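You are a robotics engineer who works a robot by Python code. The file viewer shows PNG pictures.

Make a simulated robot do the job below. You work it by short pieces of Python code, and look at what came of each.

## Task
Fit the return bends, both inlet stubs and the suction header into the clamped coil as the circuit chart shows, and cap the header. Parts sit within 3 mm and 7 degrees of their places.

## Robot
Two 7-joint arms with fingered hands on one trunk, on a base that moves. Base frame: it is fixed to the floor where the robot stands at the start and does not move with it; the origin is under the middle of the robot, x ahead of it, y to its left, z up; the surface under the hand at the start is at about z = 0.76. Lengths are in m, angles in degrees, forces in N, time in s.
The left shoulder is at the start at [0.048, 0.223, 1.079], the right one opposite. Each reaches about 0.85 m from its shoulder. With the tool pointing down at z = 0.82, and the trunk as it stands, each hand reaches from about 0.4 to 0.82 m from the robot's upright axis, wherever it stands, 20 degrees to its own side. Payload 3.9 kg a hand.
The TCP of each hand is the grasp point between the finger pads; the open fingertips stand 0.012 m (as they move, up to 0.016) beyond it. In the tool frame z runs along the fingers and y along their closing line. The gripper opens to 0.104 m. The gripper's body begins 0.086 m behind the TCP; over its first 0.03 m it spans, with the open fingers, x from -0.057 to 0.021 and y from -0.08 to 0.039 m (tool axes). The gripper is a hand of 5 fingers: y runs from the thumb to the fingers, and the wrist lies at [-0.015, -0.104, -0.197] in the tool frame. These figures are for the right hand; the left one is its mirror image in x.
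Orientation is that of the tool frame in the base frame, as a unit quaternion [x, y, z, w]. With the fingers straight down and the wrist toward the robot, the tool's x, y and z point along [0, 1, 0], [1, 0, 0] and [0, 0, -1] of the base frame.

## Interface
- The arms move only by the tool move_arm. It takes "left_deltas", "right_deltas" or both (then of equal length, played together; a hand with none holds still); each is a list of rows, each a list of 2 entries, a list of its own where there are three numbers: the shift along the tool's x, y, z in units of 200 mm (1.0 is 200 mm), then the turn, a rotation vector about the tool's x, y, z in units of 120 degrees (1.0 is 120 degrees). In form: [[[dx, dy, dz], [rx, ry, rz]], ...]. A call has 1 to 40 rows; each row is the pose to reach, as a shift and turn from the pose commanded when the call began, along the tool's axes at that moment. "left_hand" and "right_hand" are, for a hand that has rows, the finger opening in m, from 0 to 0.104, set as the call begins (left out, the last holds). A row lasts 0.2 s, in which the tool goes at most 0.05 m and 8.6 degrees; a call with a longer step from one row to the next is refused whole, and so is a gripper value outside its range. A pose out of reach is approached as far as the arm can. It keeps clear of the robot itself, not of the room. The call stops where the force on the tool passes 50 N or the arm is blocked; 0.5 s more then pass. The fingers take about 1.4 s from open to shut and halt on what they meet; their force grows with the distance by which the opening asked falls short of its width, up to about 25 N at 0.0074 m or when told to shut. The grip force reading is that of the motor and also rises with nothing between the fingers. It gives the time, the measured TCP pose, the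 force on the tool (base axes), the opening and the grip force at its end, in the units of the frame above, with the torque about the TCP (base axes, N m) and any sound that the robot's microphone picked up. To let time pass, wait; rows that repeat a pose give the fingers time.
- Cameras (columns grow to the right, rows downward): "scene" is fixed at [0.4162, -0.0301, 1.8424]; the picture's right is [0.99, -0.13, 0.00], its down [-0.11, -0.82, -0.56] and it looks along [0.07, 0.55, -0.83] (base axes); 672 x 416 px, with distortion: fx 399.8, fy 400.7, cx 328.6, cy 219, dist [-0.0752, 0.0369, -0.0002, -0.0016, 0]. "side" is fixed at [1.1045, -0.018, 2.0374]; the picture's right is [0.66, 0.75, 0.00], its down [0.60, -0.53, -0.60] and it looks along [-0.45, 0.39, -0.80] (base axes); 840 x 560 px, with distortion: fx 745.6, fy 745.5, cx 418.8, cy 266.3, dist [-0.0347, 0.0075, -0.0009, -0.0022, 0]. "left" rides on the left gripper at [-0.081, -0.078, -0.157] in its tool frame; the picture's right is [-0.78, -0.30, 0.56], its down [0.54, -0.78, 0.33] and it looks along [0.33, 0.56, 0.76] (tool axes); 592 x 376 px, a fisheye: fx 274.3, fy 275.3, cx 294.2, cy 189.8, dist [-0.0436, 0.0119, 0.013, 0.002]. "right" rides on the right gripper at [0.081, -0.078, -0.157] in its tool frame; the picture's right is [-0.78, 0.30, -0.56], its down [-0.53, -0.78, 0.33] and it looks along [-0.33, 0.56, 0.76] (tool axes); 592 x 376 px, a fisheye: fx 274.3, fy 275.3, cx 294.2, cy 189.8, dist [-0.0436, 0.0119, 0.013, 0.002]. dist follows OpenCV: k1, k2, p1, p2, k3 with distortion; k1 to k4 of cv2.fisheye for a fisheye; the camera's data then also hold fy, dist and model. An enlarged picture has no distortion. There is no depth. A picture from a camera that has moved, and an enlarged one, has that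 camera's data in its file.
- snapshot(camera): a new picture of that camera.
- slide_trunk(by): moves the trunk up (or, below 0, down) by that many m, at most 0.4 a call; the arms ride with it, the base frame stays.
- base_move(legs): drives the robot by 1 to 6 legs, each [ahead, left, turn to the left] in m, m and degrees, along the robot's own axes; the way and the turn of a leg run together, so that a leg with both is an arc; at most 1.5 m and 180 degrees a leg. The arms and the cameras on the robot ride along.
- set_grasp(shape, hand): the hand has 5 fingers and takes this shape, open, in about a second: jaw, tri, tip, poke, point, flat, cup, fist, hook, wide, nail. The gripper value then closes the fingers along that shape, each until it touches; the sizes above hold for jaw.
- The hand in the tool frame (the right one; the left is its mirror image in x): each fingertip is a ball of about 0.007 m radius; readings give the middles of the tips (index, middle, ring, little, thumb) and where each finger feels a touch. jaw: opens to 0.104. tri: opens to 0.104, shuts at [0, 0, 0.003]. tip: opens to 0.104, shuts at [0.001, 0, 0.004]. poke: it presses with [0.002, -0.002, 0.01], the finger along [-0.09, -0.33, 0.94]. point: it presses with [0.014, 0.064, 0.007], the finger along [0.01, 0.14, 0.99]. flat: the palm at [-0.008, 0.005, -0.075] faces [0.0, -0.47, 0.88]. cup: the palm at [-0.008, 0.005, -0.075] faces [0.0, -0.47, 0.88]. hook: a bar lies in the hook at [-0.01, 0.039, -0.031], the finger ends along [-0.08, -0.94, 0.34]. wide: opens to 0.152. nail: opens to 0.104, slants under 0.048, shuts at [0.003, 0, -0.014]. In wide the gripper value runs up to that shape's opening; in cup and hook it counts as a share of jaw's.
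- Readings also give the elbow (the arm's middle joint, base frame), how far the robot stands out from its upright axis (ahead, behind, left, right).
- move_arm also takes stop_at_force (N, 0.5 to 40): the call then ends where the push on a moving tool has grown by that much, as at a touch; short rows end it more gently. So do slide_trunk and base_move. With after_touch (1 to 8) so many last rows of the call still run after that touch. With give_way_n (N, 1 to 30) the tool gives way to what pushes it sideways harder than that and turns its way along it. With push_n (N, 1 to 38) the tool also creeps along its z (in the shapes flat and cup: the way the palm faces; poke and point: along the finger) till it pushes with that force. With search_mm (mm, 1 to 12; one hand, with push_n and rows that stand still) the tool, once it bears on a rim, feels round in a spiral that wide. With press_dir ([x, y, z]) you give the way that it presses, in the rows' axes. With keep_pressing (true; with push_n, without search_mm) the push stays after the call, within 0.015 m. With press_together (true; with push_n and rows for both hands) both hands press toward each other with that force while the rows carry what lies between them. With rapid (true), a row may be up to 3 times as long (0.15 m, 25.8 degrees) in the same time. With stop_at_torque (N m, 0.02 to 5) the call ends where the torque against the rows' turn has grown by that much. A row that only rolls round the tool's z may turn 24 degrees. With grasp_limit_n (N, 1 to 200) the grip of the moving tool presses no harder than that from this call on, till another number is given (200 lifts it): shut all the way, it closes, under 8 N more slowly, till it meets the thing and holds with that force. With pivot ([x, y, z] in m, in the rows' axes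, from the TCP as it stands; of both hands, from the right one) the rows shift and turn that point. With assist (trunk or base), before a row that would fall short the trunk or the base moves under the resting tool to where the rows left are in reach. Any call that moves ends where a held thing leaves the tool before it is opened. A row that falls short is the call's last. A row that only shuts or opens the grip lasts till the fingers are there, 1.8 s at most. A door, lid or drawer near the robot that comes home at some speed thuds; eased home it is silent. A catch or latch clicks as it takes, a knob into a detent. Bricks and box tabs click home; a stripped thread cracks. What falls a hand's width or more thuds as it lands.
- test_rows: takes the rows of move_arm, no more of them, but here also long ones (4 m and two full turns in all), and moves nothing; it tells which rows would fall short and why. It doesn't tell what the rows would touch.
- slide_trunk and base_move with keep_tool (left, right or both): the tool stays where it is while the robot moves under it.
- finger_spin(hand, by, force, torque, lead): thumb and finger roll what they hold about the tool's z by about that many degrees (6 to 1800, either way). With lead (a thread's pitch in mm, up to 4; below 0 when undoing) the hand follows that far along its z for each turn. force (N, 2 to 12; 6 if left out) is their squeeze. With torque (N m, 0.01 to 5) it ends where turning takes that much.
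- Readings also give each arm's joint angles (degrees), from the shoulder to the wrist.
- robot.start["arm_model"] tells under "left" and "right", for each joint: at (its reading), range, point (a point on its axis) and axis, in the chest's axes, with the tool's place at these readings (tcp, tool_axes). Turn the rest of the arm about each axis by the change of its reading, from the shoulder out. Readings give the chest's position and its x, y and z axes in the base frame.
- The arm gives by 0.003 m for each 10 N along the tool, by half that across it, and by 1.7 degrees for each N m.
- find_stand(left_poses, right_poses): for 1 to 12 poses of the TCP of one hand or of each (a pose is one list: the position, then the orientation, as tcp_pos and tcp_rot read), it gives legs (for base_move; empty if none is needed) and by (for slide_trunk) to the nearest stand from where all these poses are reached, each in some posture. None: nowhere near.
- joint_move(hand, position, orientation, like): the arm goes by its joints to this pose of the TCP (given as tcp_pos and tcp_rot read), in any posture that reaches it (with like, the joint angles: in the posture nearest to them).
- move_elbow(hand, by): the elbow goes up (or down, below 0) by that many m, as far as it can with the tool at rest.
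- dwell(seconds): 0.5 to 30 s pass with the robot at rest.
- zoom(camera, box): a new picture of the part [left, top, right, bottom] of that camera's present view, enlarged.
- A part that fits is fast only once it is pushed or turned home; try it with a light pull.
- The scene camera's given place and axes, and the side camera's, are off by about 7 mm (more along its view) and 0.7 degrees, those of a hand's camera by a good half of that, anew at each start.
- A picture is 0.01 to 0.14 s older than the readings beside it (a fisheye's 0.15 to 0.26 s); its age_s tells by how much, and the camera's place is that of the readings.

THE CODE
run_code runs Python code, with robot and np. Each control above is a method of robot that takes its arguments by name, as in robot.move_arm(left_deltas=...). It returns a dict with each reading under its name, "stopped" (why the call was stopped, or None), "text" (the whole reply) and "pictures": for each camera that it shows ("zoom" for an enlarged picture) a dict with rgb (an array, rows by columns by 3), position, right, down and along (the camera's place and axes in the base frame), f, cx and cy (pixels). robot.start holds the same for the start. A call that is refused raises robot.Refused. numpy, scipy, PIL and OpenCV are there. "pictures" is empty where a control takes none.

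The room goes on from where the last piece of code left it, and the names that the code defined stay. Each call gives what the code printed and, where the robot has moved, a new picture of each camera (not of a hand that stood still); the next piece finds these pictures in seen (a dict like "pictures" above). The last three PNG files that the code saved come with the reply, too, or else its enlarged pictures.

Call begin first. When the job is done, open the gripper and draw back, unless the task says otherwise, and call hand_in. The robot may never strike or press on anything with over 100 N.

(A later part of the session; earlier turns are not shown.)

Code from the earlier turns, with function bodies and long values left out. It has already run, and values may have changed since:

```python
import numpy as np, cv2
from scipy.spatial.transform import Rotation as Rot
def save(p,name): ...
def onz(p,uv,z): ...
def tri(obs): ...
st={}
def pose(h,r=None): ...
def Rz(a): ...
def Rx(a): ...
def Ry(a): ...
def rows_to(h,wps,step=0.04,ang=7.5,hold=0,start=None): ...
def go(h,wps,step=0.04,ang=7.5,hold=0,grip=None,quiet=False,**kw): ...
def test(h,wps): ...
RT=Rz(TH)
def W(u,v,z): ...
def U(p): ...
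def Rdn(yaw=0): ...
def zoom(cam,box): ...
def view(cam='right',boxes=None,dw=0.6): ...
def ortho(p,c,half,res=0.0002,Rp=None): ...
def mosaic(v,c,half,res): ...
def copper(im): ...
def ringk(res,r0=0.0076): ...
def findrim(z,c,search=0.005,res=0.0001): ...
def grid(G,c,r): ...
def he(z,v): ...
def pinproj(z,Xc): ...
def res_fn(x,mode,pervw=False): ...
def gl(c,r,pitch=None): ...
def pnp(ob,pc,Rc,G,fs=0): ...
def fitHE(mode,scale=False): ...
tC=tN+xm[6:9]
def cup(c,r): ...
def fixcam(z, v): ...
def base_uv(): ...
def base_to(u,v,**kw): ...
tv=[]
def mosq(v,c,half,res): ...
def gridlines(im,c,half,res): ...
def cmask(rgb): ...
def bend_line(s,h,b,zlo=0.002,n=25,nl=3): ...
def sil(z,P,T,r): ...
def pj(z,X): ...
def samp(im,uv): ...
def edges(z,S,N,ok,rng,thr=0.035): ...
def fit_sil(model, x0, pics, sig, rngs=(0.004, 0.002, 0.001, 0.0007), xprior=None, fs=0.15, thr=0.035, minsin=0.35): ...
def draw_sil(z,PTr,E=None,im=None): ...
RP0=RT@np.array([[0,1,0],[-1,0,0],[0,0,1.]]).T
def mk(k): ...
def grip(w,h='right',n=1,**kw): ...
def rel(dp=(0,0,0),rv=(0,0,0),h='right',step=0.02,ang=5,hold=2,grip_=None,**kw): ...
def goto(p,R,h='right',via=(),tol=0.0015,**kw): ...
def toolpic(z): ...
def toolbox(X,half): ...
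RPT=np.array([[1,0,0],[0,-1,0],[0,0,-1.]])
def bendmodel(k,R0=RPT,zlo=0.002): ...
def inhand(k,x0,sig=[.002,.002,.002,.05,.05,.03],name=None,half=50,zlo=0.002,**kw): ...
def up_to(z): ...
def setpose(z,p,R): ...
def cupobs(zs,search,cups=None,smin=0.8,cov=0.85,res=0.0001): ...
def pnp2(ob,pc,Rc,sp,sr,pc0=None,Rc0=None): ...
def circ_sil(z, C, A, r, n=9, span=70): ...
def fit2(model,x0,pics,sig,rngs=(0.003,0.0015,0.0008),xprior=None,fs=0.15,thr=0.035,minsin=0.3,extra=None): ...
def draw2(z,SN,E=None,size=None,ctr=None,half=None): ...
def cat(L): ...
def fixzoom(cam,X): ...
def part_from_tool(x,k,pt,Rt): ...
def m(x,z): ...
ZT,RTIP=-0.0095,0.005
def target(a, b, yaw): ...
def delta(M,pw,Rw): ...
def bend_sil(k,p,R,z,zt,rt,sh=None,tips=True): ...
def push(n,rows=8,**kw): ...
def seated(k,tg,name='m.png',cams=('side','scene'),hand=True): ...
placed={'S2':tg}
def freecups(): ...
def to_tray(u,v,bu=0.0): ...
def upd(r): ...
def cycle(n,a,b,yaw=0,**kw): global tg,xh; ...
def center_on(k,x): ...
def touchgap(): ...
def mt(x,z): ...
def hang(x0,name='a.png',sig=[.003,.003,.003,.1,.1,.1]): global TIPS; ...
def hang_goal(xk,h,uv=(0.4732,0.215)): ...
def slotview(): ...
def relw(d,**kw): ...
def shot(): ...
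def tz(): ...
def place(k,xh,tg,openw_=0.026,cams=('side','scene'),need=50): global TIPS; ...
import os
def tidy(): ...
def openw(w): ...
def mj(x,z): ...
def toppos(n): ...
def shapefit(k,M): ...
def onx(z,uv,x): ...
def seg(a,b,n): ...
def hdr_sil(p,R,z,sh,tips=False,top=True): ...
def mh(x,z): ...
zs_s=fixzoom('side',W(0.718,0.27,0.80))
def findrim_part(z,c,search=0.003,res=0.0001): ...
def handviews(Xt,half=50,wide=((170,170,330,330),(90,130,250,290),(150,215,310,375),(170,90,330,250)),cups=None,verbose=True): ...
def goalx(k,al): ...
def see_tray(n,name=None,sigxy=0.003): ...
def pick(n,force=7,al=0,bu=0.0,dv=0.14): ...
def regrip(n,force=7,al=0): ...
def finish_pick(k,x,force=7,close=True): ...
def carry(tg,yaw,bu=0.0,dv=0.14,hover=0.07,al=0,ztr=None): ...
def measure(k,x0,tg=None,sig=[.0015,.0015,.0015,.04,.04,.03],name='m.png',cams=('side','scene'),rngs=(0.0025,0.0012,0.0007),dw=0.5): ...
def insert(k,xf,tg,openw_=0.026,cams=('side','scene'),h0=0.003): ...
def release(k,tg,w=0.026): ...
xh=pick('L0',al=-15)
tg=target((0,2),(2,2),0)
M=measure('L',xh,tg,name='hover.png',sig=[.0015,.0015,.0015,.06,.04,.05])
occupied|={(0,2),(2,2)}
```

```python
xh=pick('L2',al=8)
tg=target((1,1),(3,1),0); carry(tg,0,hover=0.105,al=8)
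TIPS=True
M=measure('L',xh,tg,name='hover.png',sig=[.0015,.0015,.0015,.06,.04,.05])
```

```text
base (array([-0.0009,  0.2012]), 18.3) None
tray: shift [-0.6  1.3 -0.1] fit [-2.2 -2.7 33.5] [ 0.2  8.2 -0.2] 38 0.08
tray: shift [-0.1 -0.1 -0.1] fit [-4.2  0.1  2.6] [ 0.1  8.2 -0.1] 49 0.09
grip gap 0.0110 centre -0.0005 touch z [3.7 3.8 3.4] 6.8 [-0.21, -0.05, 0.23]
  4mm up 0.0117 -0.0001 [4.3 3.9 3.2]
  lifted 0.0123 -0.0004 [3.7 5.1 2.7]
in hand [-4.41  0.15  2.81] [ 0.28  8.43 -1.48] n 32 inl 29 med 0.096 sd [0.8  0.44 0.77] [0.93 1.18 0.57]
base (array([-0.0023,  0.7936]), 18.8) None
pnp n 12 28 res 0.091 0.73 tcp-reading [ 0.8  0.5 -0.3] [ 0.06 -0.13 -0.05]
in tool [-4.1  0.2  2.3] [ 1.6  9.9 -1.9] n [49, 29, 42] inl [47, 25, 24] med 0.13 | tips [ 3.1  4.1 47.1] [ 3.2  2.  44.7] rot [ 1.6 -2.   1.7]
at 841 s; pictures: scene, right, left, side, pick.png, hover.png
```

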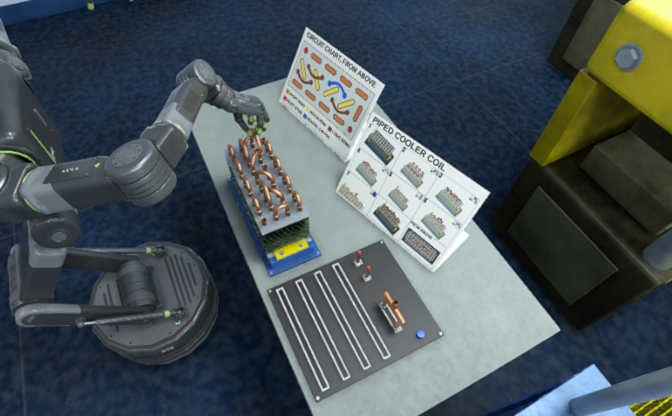

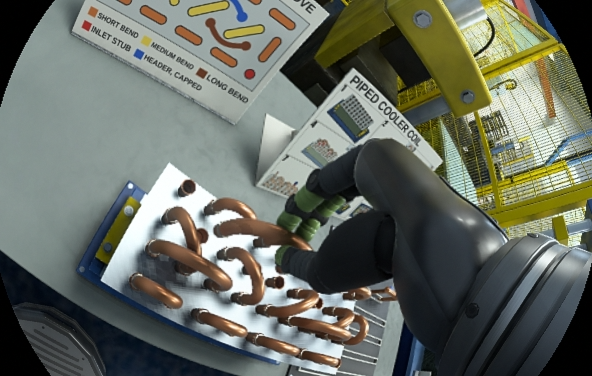

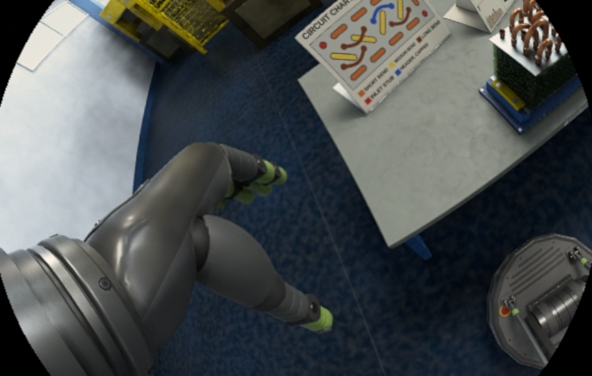

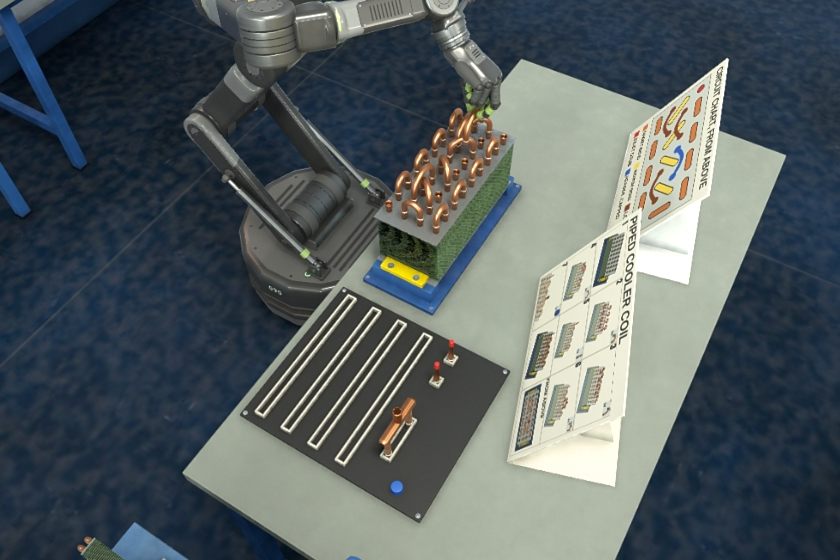

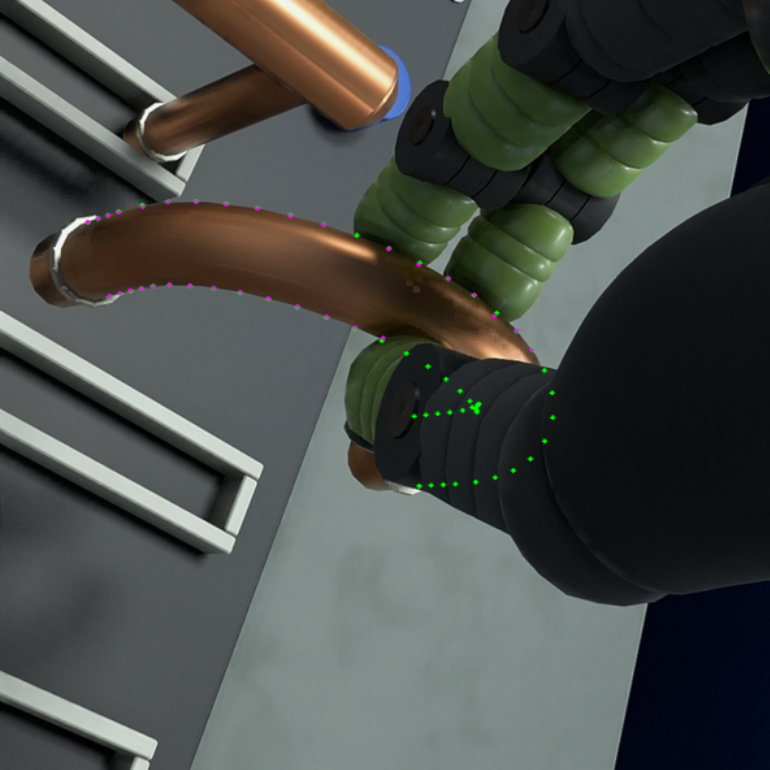

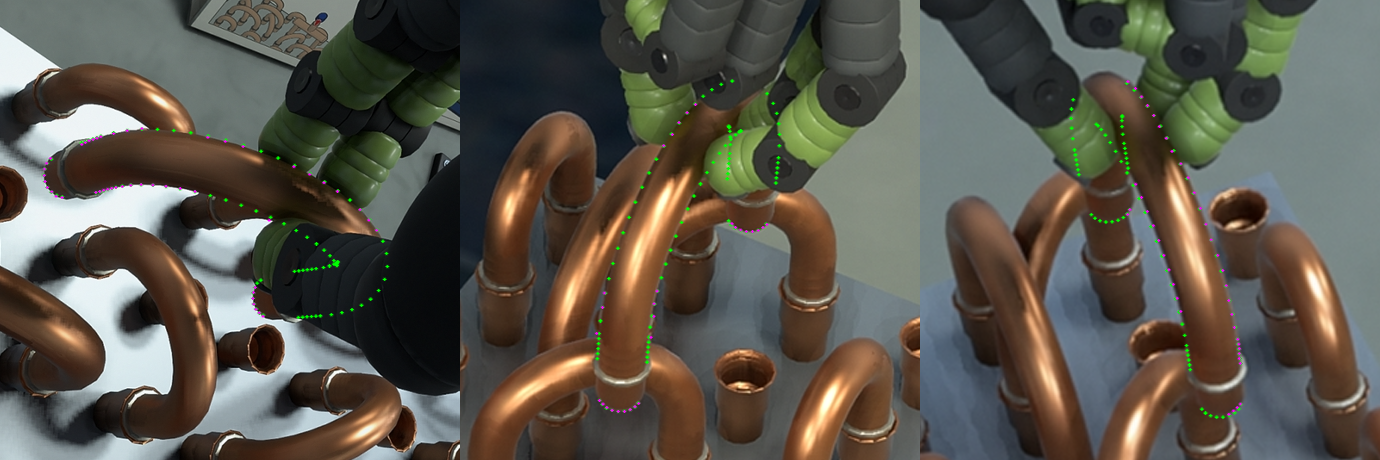

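```python
place('L',M['x'],tg,openw_=0.024); occupied|={(1,1),(3,1)}; placed['L2']=tg; os.remove('hover.png')
```

```text
pnp n 12 27 res 0.086 0.69 tcp-reading [ 0.7  1.  -0.3] [ 0.01 -0.16 -0.04]
in tool [-4.2  0.4  2.4] [ 1.8  9.9 -2. ] n [48, 28, 42] inl [40, 22, 28] med 0.14 | tips [ 3.3  4.1 47.1] [ 3.3  1.9 44.8] rot [ 1.8 -1.9  1.8]
pnp n 2 23 res 0.056 0.47 tcp-reading [ 0.2  0.2 -1.2] [ 0.05 -0.11  0.06]
in tool [-3.9  0.   1.8] [ 1.9 10.3 -0.8] n [28, 27, 26] inl [25, 23, 23] med 0.08 | tips [-0.4 -1.   9.8] [-0.4 -0.1  9.2] rot [-0.  -0.5 -0.7]
pnp n 2 24 res 0.069 0.37 tcp-reading [ 1.1  0.4 -1.3] [-0.03 -0.09  0.06]
in tool [-3.7 -0.   1.9] [ 2.  10.4 -0.9] n [30, 31, 27] inl [27, 26, 23] med 0.09 | tips [-0.7  0.5  4.9] [-0.7  1.3  4.7] rot [ 0.3 -0.1 -0.7]
pnp n 2 27 res 0.066 0.45 tcp-reading [-1.  -0.1 -1. ] [-0.02 -0.12  0.08]
in tool [-3.9 -0.   1.8] [ 1.9 10.3 -0.9] n [30, 32, 25] inl [28, 27, 22] med 0.09 | tips [-0.4  0.3  2.6] [-0.4  0.5  2.8] rot [ 0.2  0.1 -0.2]
STOP stopped in row 9 (right hand): the force on the tool changed by as much as was asked; the commanded pose now lies on the row's line, as far along as the tool got
pnp n 2 25 res 0.061 0.37 tcp-reading [ 0.6 -0.2 -1.1] [ 0.08 -0.13  0.09]
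in tool [-3.7 -0.2  1.6] [ 2.2 10.6 -0.9] n [24, 27, 32] inl [24, 22, 26] med 0.11 | tips [ 0.6 -0.  -9.6] [  0.6   0.2 -10. ] rot [ 0.4 -0.3 -0.2]
F [0.41, -0.24, 1.09] [3.8 3.5 3.2]
seated: off [-0.4 -0.5  0. ] rot [-0.6  1.4 -0.4] [37, 50, 35] [34, 44, 27] 0.13
at 853 s; pictures: scene, right, side, in.png, seat.png
```

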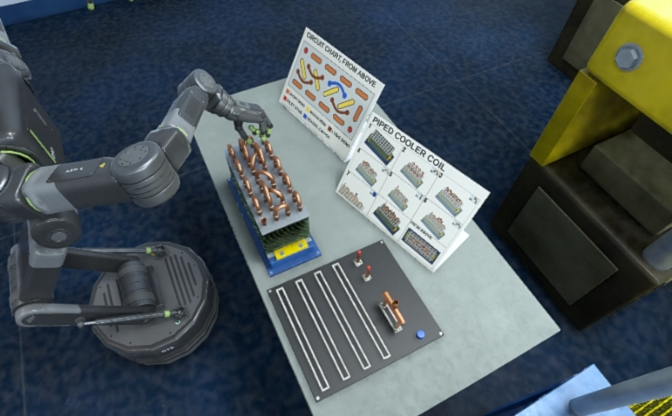

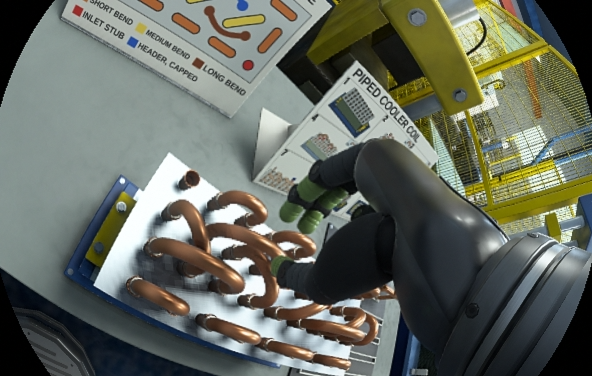

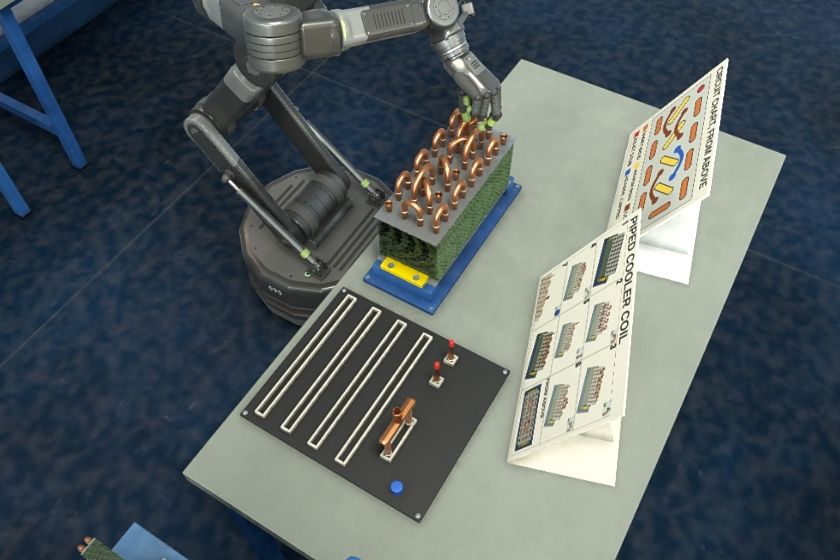

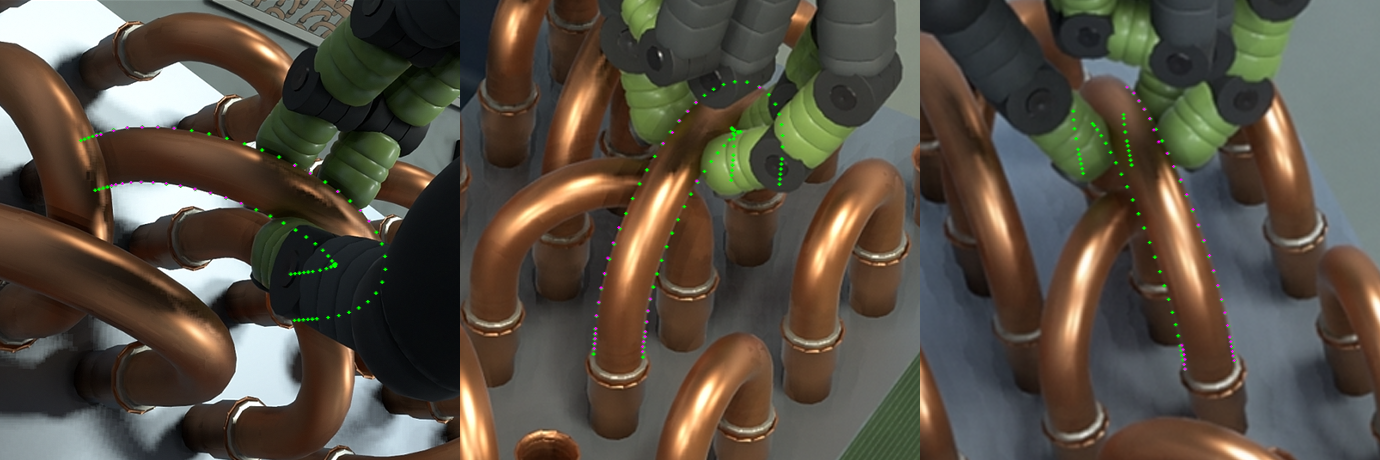

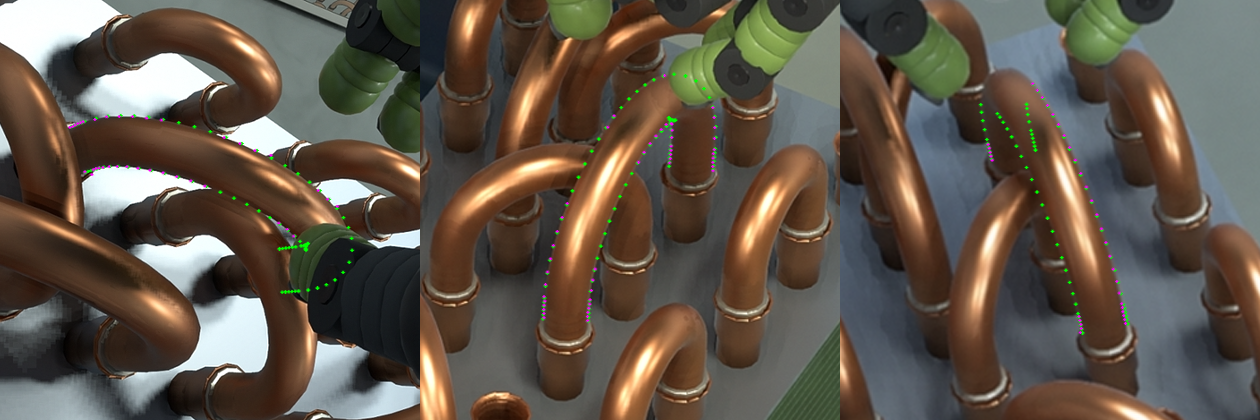

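```python
to_tray(0.72,0.24,bu=0.06)
openw(0.028)
goto(W(0.70,0.235,0.88),Rdn(0),via=[(W(0.70,0.235,0.98),Rdn(0))],tol=0.003)
v=view(boxes=[[150,140,290,280]]); v['q']=[fixcam(z,v) for z in v['z']]; tv.append(v); print(st['right_joint angles'])
save(v['z'][0],'a.png')
for nm,uvs in(('A',[(tv[4]['q'][0],(85,279))]),('B',[(tv[4]['q'][0],(230,374))])):
    uvs.append((zs_s,(472,148) if nm=='A' else (383,280))); X,e=tri(uvs); print(nm,U(X),e)
```

```text
base (array([0.0582, 0.3772]), 18.5) None
[85.8, 26.1, -105.0, 70.2, -122.7, 49.3, -117.5]
A [0.7188 0.2991 0.8397] [0.00044946332326724624, 0.0004494633232671707]
B [0.7184 0.2443 0.8396] [0.0006237651873427473, 0.0006237651873428796]
at 864 s; pictures: scene, right, left, side, a.png
```

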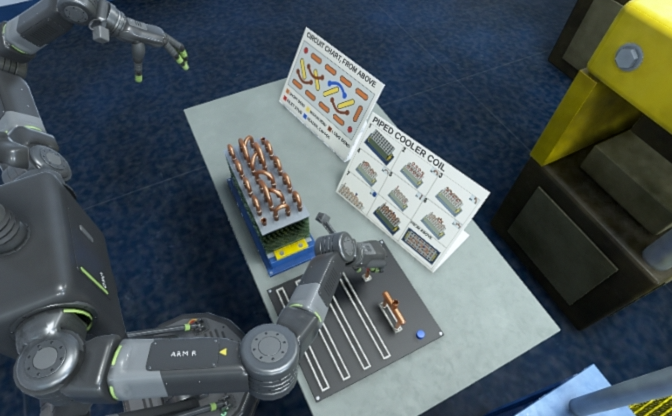

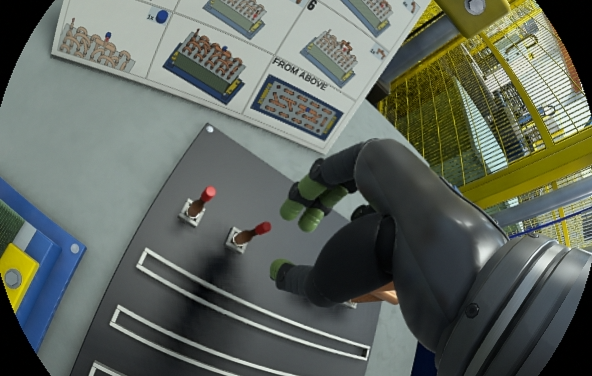

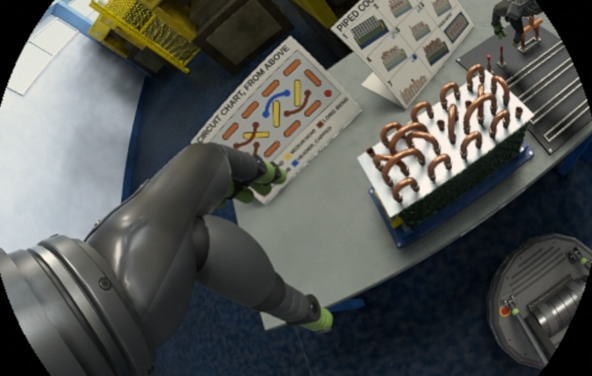

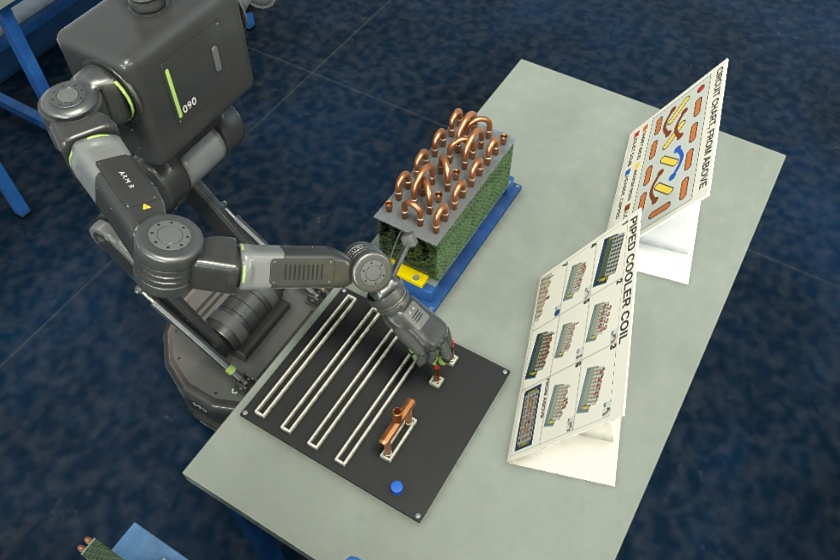

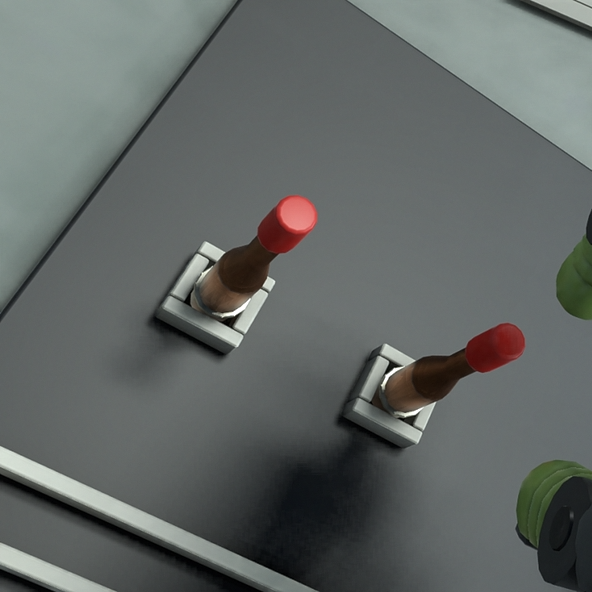

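```python
def stub_sil(p,R,z,sh,tips=False):
    r1,z1,r2,z2,z3,r3,z4=sh; L=[]; A=R[:,2]
    def add(za,zb,n,r):
        P,T=seg([0,0,za],[0,0,zb],n); L.append(sil(z,p+P@R.T,T@R.T,r))
    add(0.003,z1-0.001,8,r1); add(z2+0.002,z3-0.003,6,r2); add(z3+0.001,z4-0.002,8,r3)
    a=circ_sil(z,p+A*(z4-0.0003),A,-r3+0.0003); L.append((a[0],-a[1],a[2]))
    a=circ_sil(z,p+A*ZT,A,RTIP); L.append((a[0],a[1],a[2]*tips))
    return cat(L)
sp=[tv[4]['q'][0],tv[5]['q'][0],zs_s,tv[2]['q'][0],tv[1]['q'][1]]
for i,z in enumerate(sp): z['hi']=i
def ms(x,z):
    o=x[11+3*z['hi']:][:3]
    return cat([stub_sil(W(x[0],x[1],0.7783)+o,RP0,z,x[4:11]),stub_sil(W(x[2],x[3],0.7783)+o,RP0,z,x[4:11])])
x0=np.r_[0.7185,0.299,0.7185,0.244,0.006,0.018,0.0032,0.032,0.048,0.0045,0.0614,np.zeros(15)]
x,info=fit2(ms,x0,sp,np.r_[[.002]*4,.0005,1e-6,.001,1e-6,1e-6,.001,.002,[.0006]*6,[.0015]*3,[.0006]*6],rngs=(0.002,0.0012,0.0008))
print(np.round(x*1000,1),info['n'],info['inl'],info['med']); xS=x
ims=[]
for i in(0,1,2):
    z=sp[i]; c=W(x[2],x[3],0.805); im=draw2(z,ms(x,z),info['E'][i],500,c,0.04); ims.append(im)
save(np.hstack(ims),'a.png')
```

```text
[718.4 298.7 718.4 243.6   5.8  18.    3.1  32.   48.    4.6  61.9  -0.   -0.2   0.1   0.2  -0.4  -0.3   0.7   0.4  -0.3  -0.    0.    0.   -0.3   0.4   0.4] [102, 102, 98, 0, 74] [99, 94, 96, 0, 72] 0.08189812170571441
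at 864 s; pictures: a.png
```

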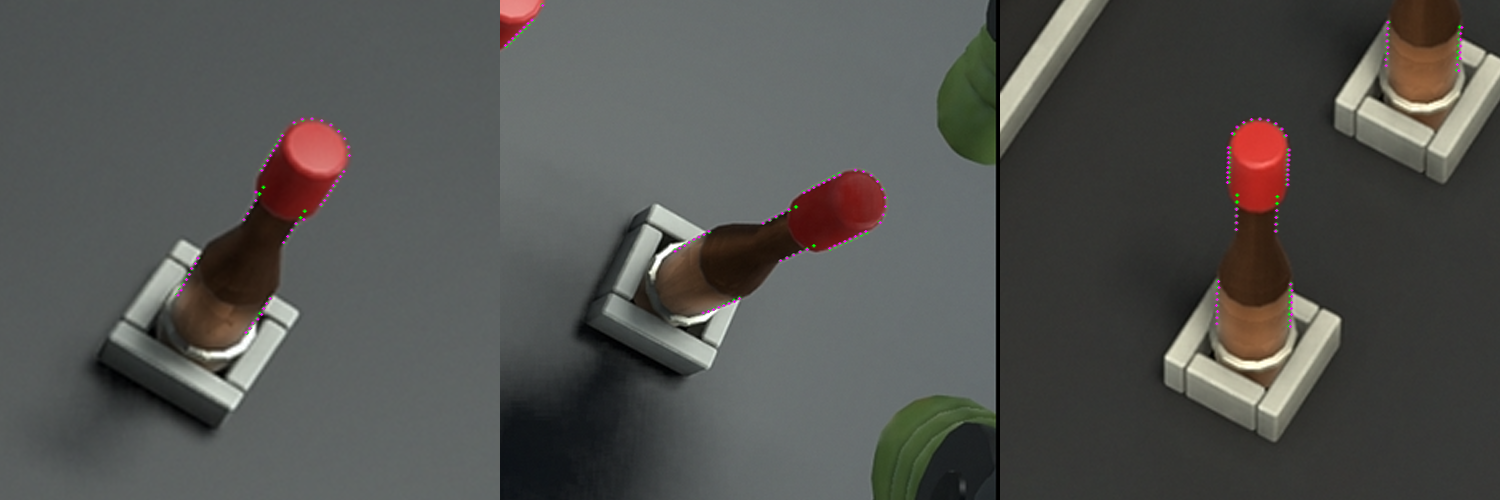

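```python
SS=xS[4:11].copy(); ZG=0.055
STUB={'A':W(xS[0],xS[1],0.7783),'B':W(xS[2],xS[3],0.7783)}
goto(W(0.71,0.2436,0.94),Rdn(0),tol=0.01)
upd(robot.set_grasp(shape='tip',hand='right')); openw(0.026); print(st['right_fingertips'])
def stub_from_tool(x,pt,Rt):
    R=Rt@Rot.from_rotvec([x[3],x[4],0]).as_matrix()@RPT
    return pt+Rt@x[:3]-R[:,2]*ZG,R
def see_stub(nm,name=None):
    P=STUB[nm]; upd(robot.dwell(seconds=0.5)); p,R=pose('right')
    z0=zoom('right',toolbox(R.T@(P+[0,0,0.03]-p),50)); zq=fixcam(z0,dict(p=p,R=R)); p,R=zq['tp'],zq['tR']
    def m(y,z): return stub_sil(P+RP0@y[:3],RP0@Rot.from_rotvec([y[3],y[4],0]).as_matrix(),z,SS)
    y,info=fit2(m,np.zeros(5),[zq],[.002,.002,.0003,.01,.01],rngs=(0.003,0.0015,0.0008))
    Rw=RP0@Rot.from_rotvec([y[3],y[4],0]).as_matrix(); g=R.T@(P+RP0@y[:3]+Rw[:,2]*ZG-p)
    print('stub shift',np.round(y[:3]*1000,1),np.round(np.degrees(y[3:]),1),'grip pt in tool',np.round(g*1000,1),info['inl'],round(info['med'],2))
    if name: save(draw2(zq,m(y,zq),info['E'][0]),name)
    assert info['inl'][0]>15
    return g
def stub_approach(nm):
    G=STUB[nm]+[0,0,ZG+0.0033]
    goto(G+[0,0,0.025],Rdn(0),via=[(G+[0,0,0.09],Rdn(0))],tol=0.002)
    assert st['right_gripper_width']>0.022
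    g=see_stub(nm); goal=np.array([0.0002,-0.0003,0.0033])
    r=rel(g-goal,stop_at_force=2.5); assert not r['stopped']
    for i in range(7):
        g=see_stub(nm,'a.png'); d=g-goal
        if abs(d[0])<0.0005 and abs(d[1])<0.0009 and abs(d[2])<0.001: break
        rel(d*0.85)
    else: raise RuntimeError('not centred')
    return g
g=stub_approach('B')
grip(0.014,grasp_limit_n=5); upd(robot.dwell(seconds=0.5)); print(st['right_fingertips'],st['right_touch'])
g=see_stub('B','b.png')
```

```text
[[-0.0009, 0.0204, 0.0038], [-0.009, -0.0043, -0.0472], [-0.0252, -0.0069, -0.0558], [-0.0361, -0.0085, -0.0622], [0.0003, -0.0209, 0.0024]]
stub shift [-0.9 -0.9 -0. ] [ 0.1 -0. ] grip pt in tool [-2.1 -1.5 28. ] [49] 0.1
stub shift [-1.2 -0.1 -0. ] [ 0.1 -0. ] grip pt in tool [-0.7  0.3  3.9] [47] 0.09
stub shift [-1.  -0.3 -0. ] [0.2 0. ] grip pt in tool [-0.6 -0.1  2.8] [48] 0.08
stub shift [-1.1 -0.9 -0. ] [ 0.1 -0. ] grip pt in tool [-0.3 -0.8  3.1] [47] 0.08
[[0.0005, 0.0146, 0.0044], [-0.009, -0.0043, -0.0472], [-0.0252, -0.0069, -0.0558], [-0.0373, -0.0079, -0.0616], [-0.0001, -0.0145, 0.0033]] [None, None, None, None, None]
stub shift [-1.  -0.9 -0. ] [ 0.1 -0.1] grip pt in tool [-0.2 -0.8  3.1] [43] 0.08
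at 878 s; pictures: scene, right, side, a.png, b.png
```

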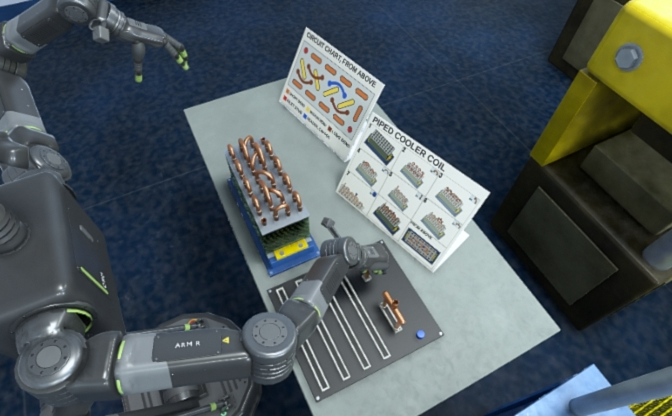

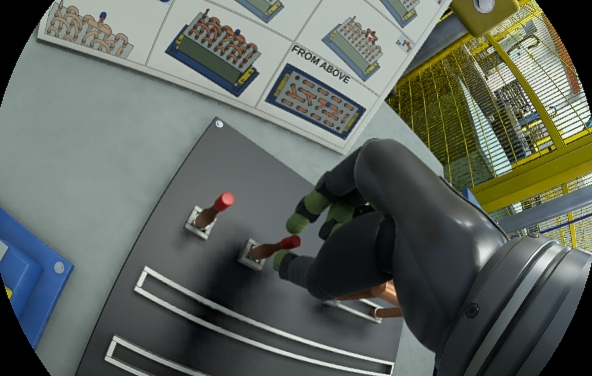

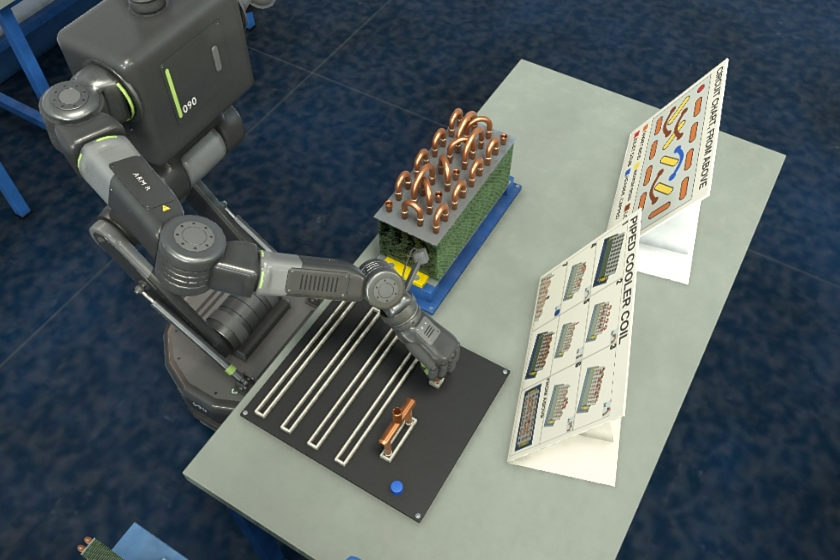

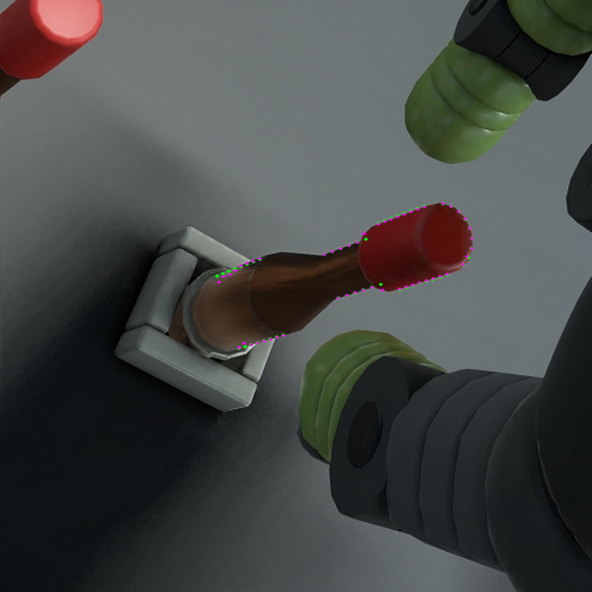

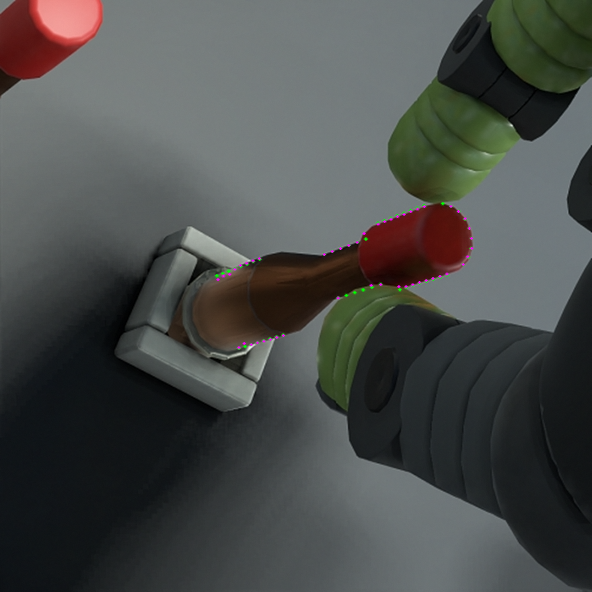

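```python
z=toolpic(zoom('right',toolbox([0,0,0.003],30))); im=z['rgb'].copy()
for t in(st['right_fingertips'][0],st['right_fingertips'][4]):
    c=pj(z,np.array(t))[0]; r_=0.007*z['f']/np.linalg.norm(np.array(t)-tC)
    cv2.circle(im,(int(c[0]*8),int(c[1]*8)),int(r_*8),(255,255,0),1,cv2.LINE_AA,3)
save(im,'a.png')
grip(0.0,grasp_limit_n=5); upd(robot.dwell(seconds=0.8)); print(st['right_fingertips'],st['right_touch'],st['right_grip_force'],st['right_mean force'])
g=see_stub('B','b.png')
```

```text
[[0.0003, 0.0086, 0.0053], [-0.0081, -0.0034, -0.0568], [-0.0254, -0.0061, -0.064], [-0.0365, -0.0064, -0.0692], [0.0002, -0.0096, 0.0028]] [[0.0002, 0.004, 0.0043], None, None, None, [-0.0007, -0.0034, 0.0027]] 5.4 [0.37, 0.0, 0.63]
stub shift [-1.7 -1.   0.1] [0.6 0.3] grip pt in tool [-0.6 -0.2  3.4] [31] 0.06
at 881 s; pictures: scene, right, side, a.png, b.png
```

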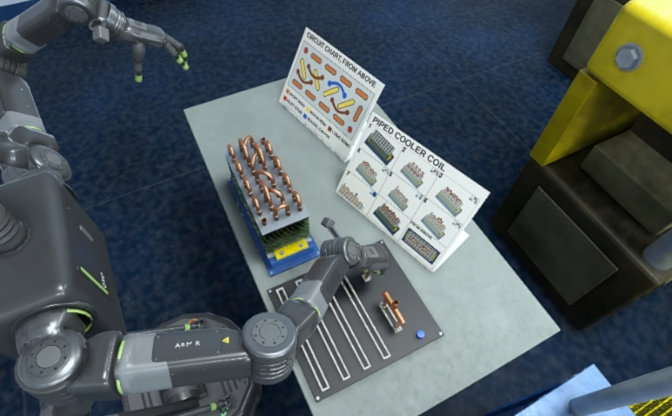

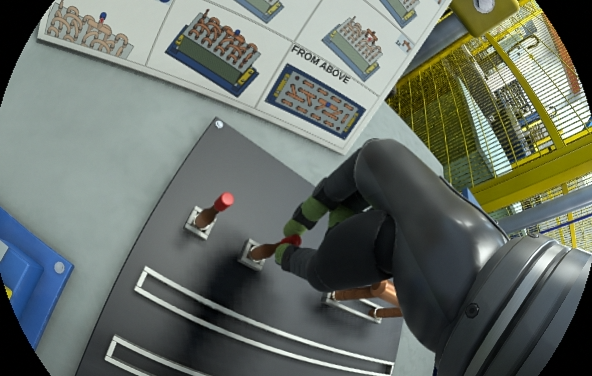

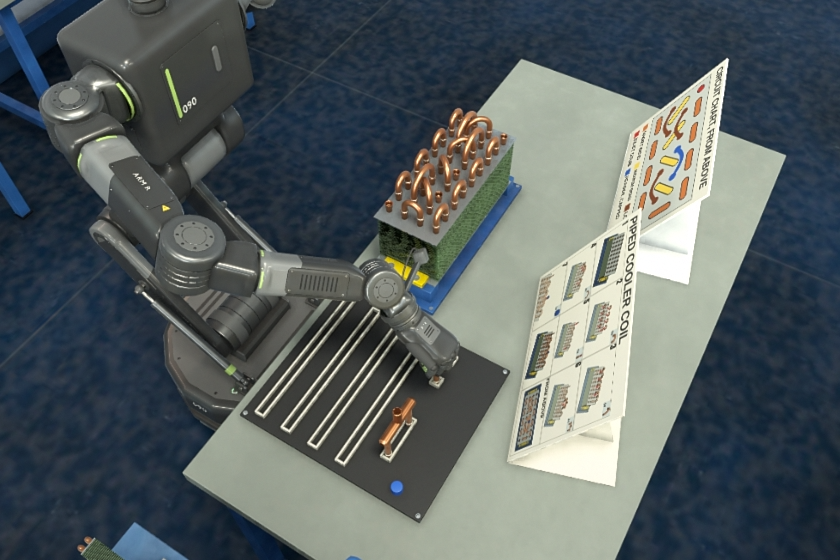

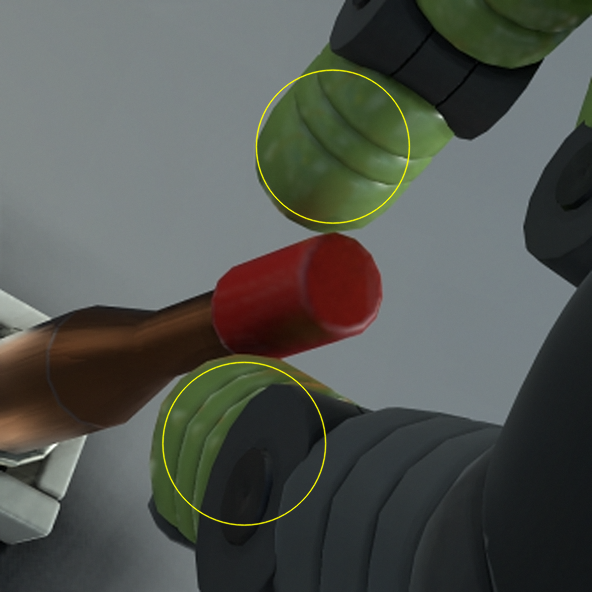

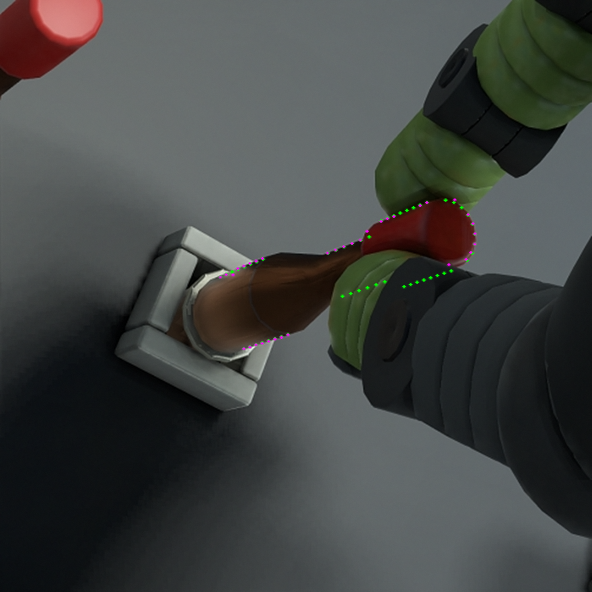

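```python
def stub_inhand(x0,name=None,sig=[.001,.001,.0006,.04,.04]):
    z=toolpic(zoom('right',toolbox(np.array(x0[:3])+[0,0,0.028],50)))
    def m(x,z): return stub_sil(*stub_from_tool(x,np.zeros(3),np.eye(3)),z,SS,tips=True)
    x,info=fit2(m,x0,[z],sig,rngs=(0.003,0.0015,0.0008))
    print('stub in hand',np.round(x[:3]*1000,1),np.round(np.degrees(x[3:]),1),info['inl'],round(info['med'],2),st['right_touch'][0],st['right_touch'][4])
    if name: save(draw2(z,m(x,z),info['E'][0]),name)
    assert info['inl'][0]>12
    return x
def stub_lift(g):
    relw([0,0,0.004],step=0.002); upd(robot.dwell(seconds=0.5)); x=stub_inhand(np.r_[g,0,0])
    upd(robot.dwell(seconds=3)); x2=stub_inhand(np.r_[g,0,0])
    assert st['right_touch'][0] is not None and st['right_touch'][4] is not None and np.abs(x2-x)[:3].max()<0.001
    relw([0,0,0.012],step=0.003); relw([0,0,0.04],step=0.01); upd(robot.dwell(seconds=0.5))
    return stub_inhand(x2,'pick.png')
xh=stub_lift(g)
```

```text
stub in hand [-0.6 -0.1  3.3] [-0.7 -2.9] [27] 0.12 [0.0001, 0.004, 0.0039] [0.0012, -0.0039, 0.0034]
stub in hand [-0.6 -0.1  3.3] [-0.6 -2.9] [26] 0.13 [0.0, 0.0042, 0.0041] [0.0002, -0.0047, 0.0037]
stub in hand [-0.8 -0.3  3.2] [-1.1 -3.5] [28] 0.08 [0.0003, 0.0042, 0.0043] [-0.0007, -0.0049, 0.0043]
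at 888 s; pictures: scene, right, side, pick.png
```

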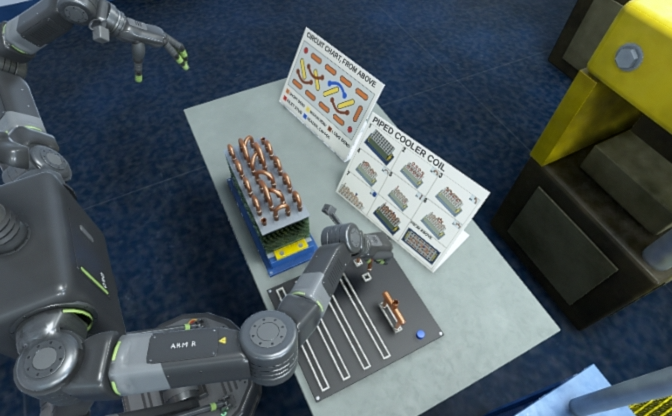

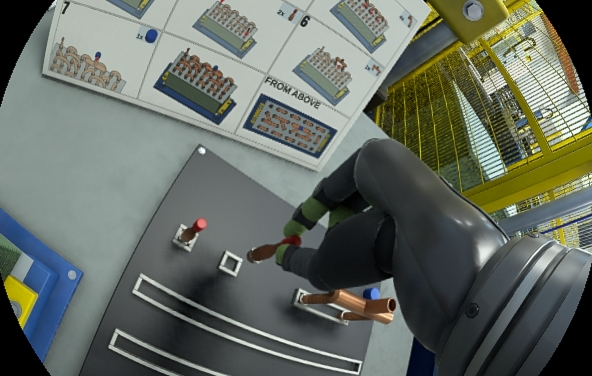

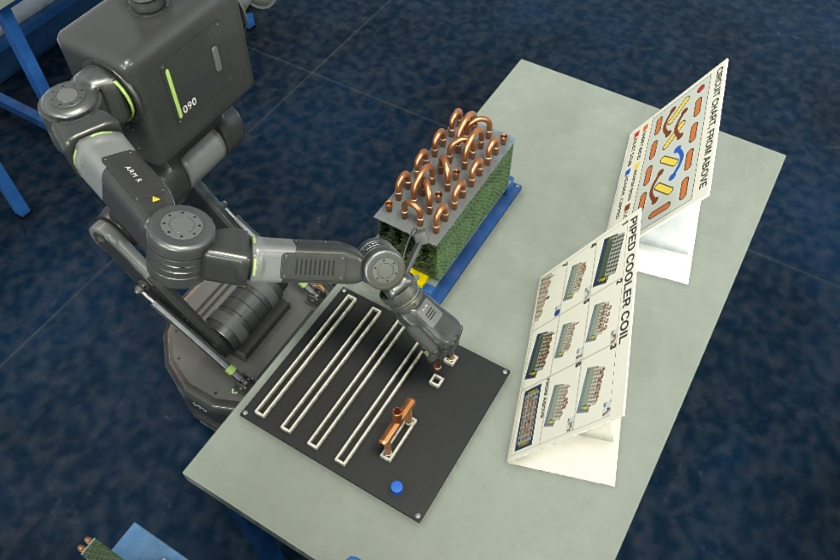

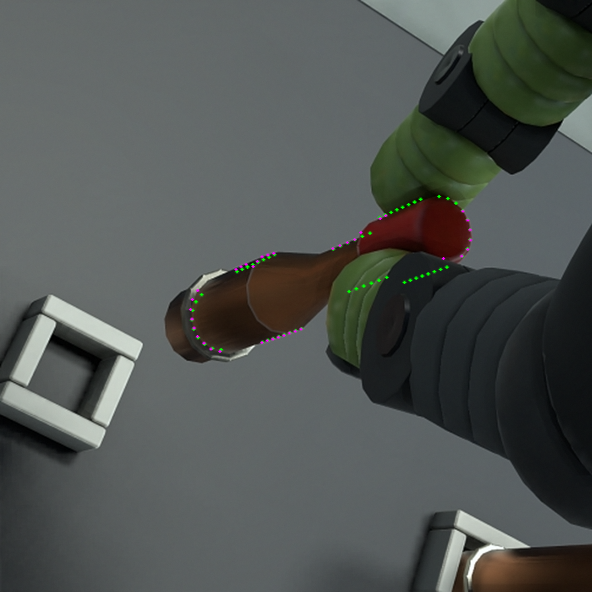

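```python
xh=stub_inhand(np.r_[g,0,0],'pick.png')
def measure_stub(x0,tg,sig=[.0012,.0012,.001,.04,.04],name='m.png',tips=True,rngs=(0.0025,0.0012,0.0007)):
    upd(robot.dwell(seconds=0.5)); x0=np.array(x0)
    zr,pt,Rt=handviews(x0[:3]+[0,0,0.028],half=50)
    pp,Rp=stub_from_tool(x0,pt,Rt)
    pics=[zr]+[fixzoom(c,pp+[0,0,0.02]) for c in('side','scene')]
    def m(x,z): return stub_sil(*stub_from_tool(x,pt,Rt),z,SS,tips=tips)
    x,info=fit2(m,x0,pics,sig,rngs=rngs); pp,Rp=stub_from_tool(x,pt,Rt)
    e=RT.T@(pp+Rp[:,2]*ZT-tg); ax=np.degrees(RT.T@Rp[:,2])[:2]
    print('stub in tool',np.round(x[:3]*1000,1),np.round(np.degrees(x[3:]),1),info['n'],info['inl'],round(info['med'],2),'| tip uvz',np.round(e*1000,1),'lean',np.round(ax,1))
    if name: save(np.hstack([draw2(z,m(x,z),E,460,pp+[0,0,0.02],0.042) for z,E in zip(pics,info['E'])]),name)
    return dict(x=x,pp=pp,Rp=Rp,pt=pt,Rt=Rt,info=info,e=e,ax=ax)
def upright(M):
    a=np.cross(M['Rp'][:,2],[0,0,1.]); return Rot.from_rotvec(a).as_matrix()@M['Rp']
tg=cup(0,0)
carry((tg,),0,hover=0.105,bu=0.0)
M=measure_stub(xh,tg,name='hover.png')
```

```text
stub in hand [-0.7 -0.4  3.4] [ 1.8 -0.4] [37] 0.04 [0.0003, 0.0042, 0.0043] [-0.0007, -0.0049, 0.0043]
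base (array([0.0046, 0.8459]), 17.8) None
pnp n 4 12 res 0.079 0.3 tcp-reading [-0.4  0.5 -0.9] [0.08 0.01 0.04]
stub in tool [-0.8 -0.   1.9] [2.6 0.1] [36, 44, 56] [23, 42, 52] 0.09 | tip uvz [-3.2 -2.1 39.1] lean [ 2.8 -0.3]
at 897 s; pictures: scene, right, left, side, pick.png, hover.png
```

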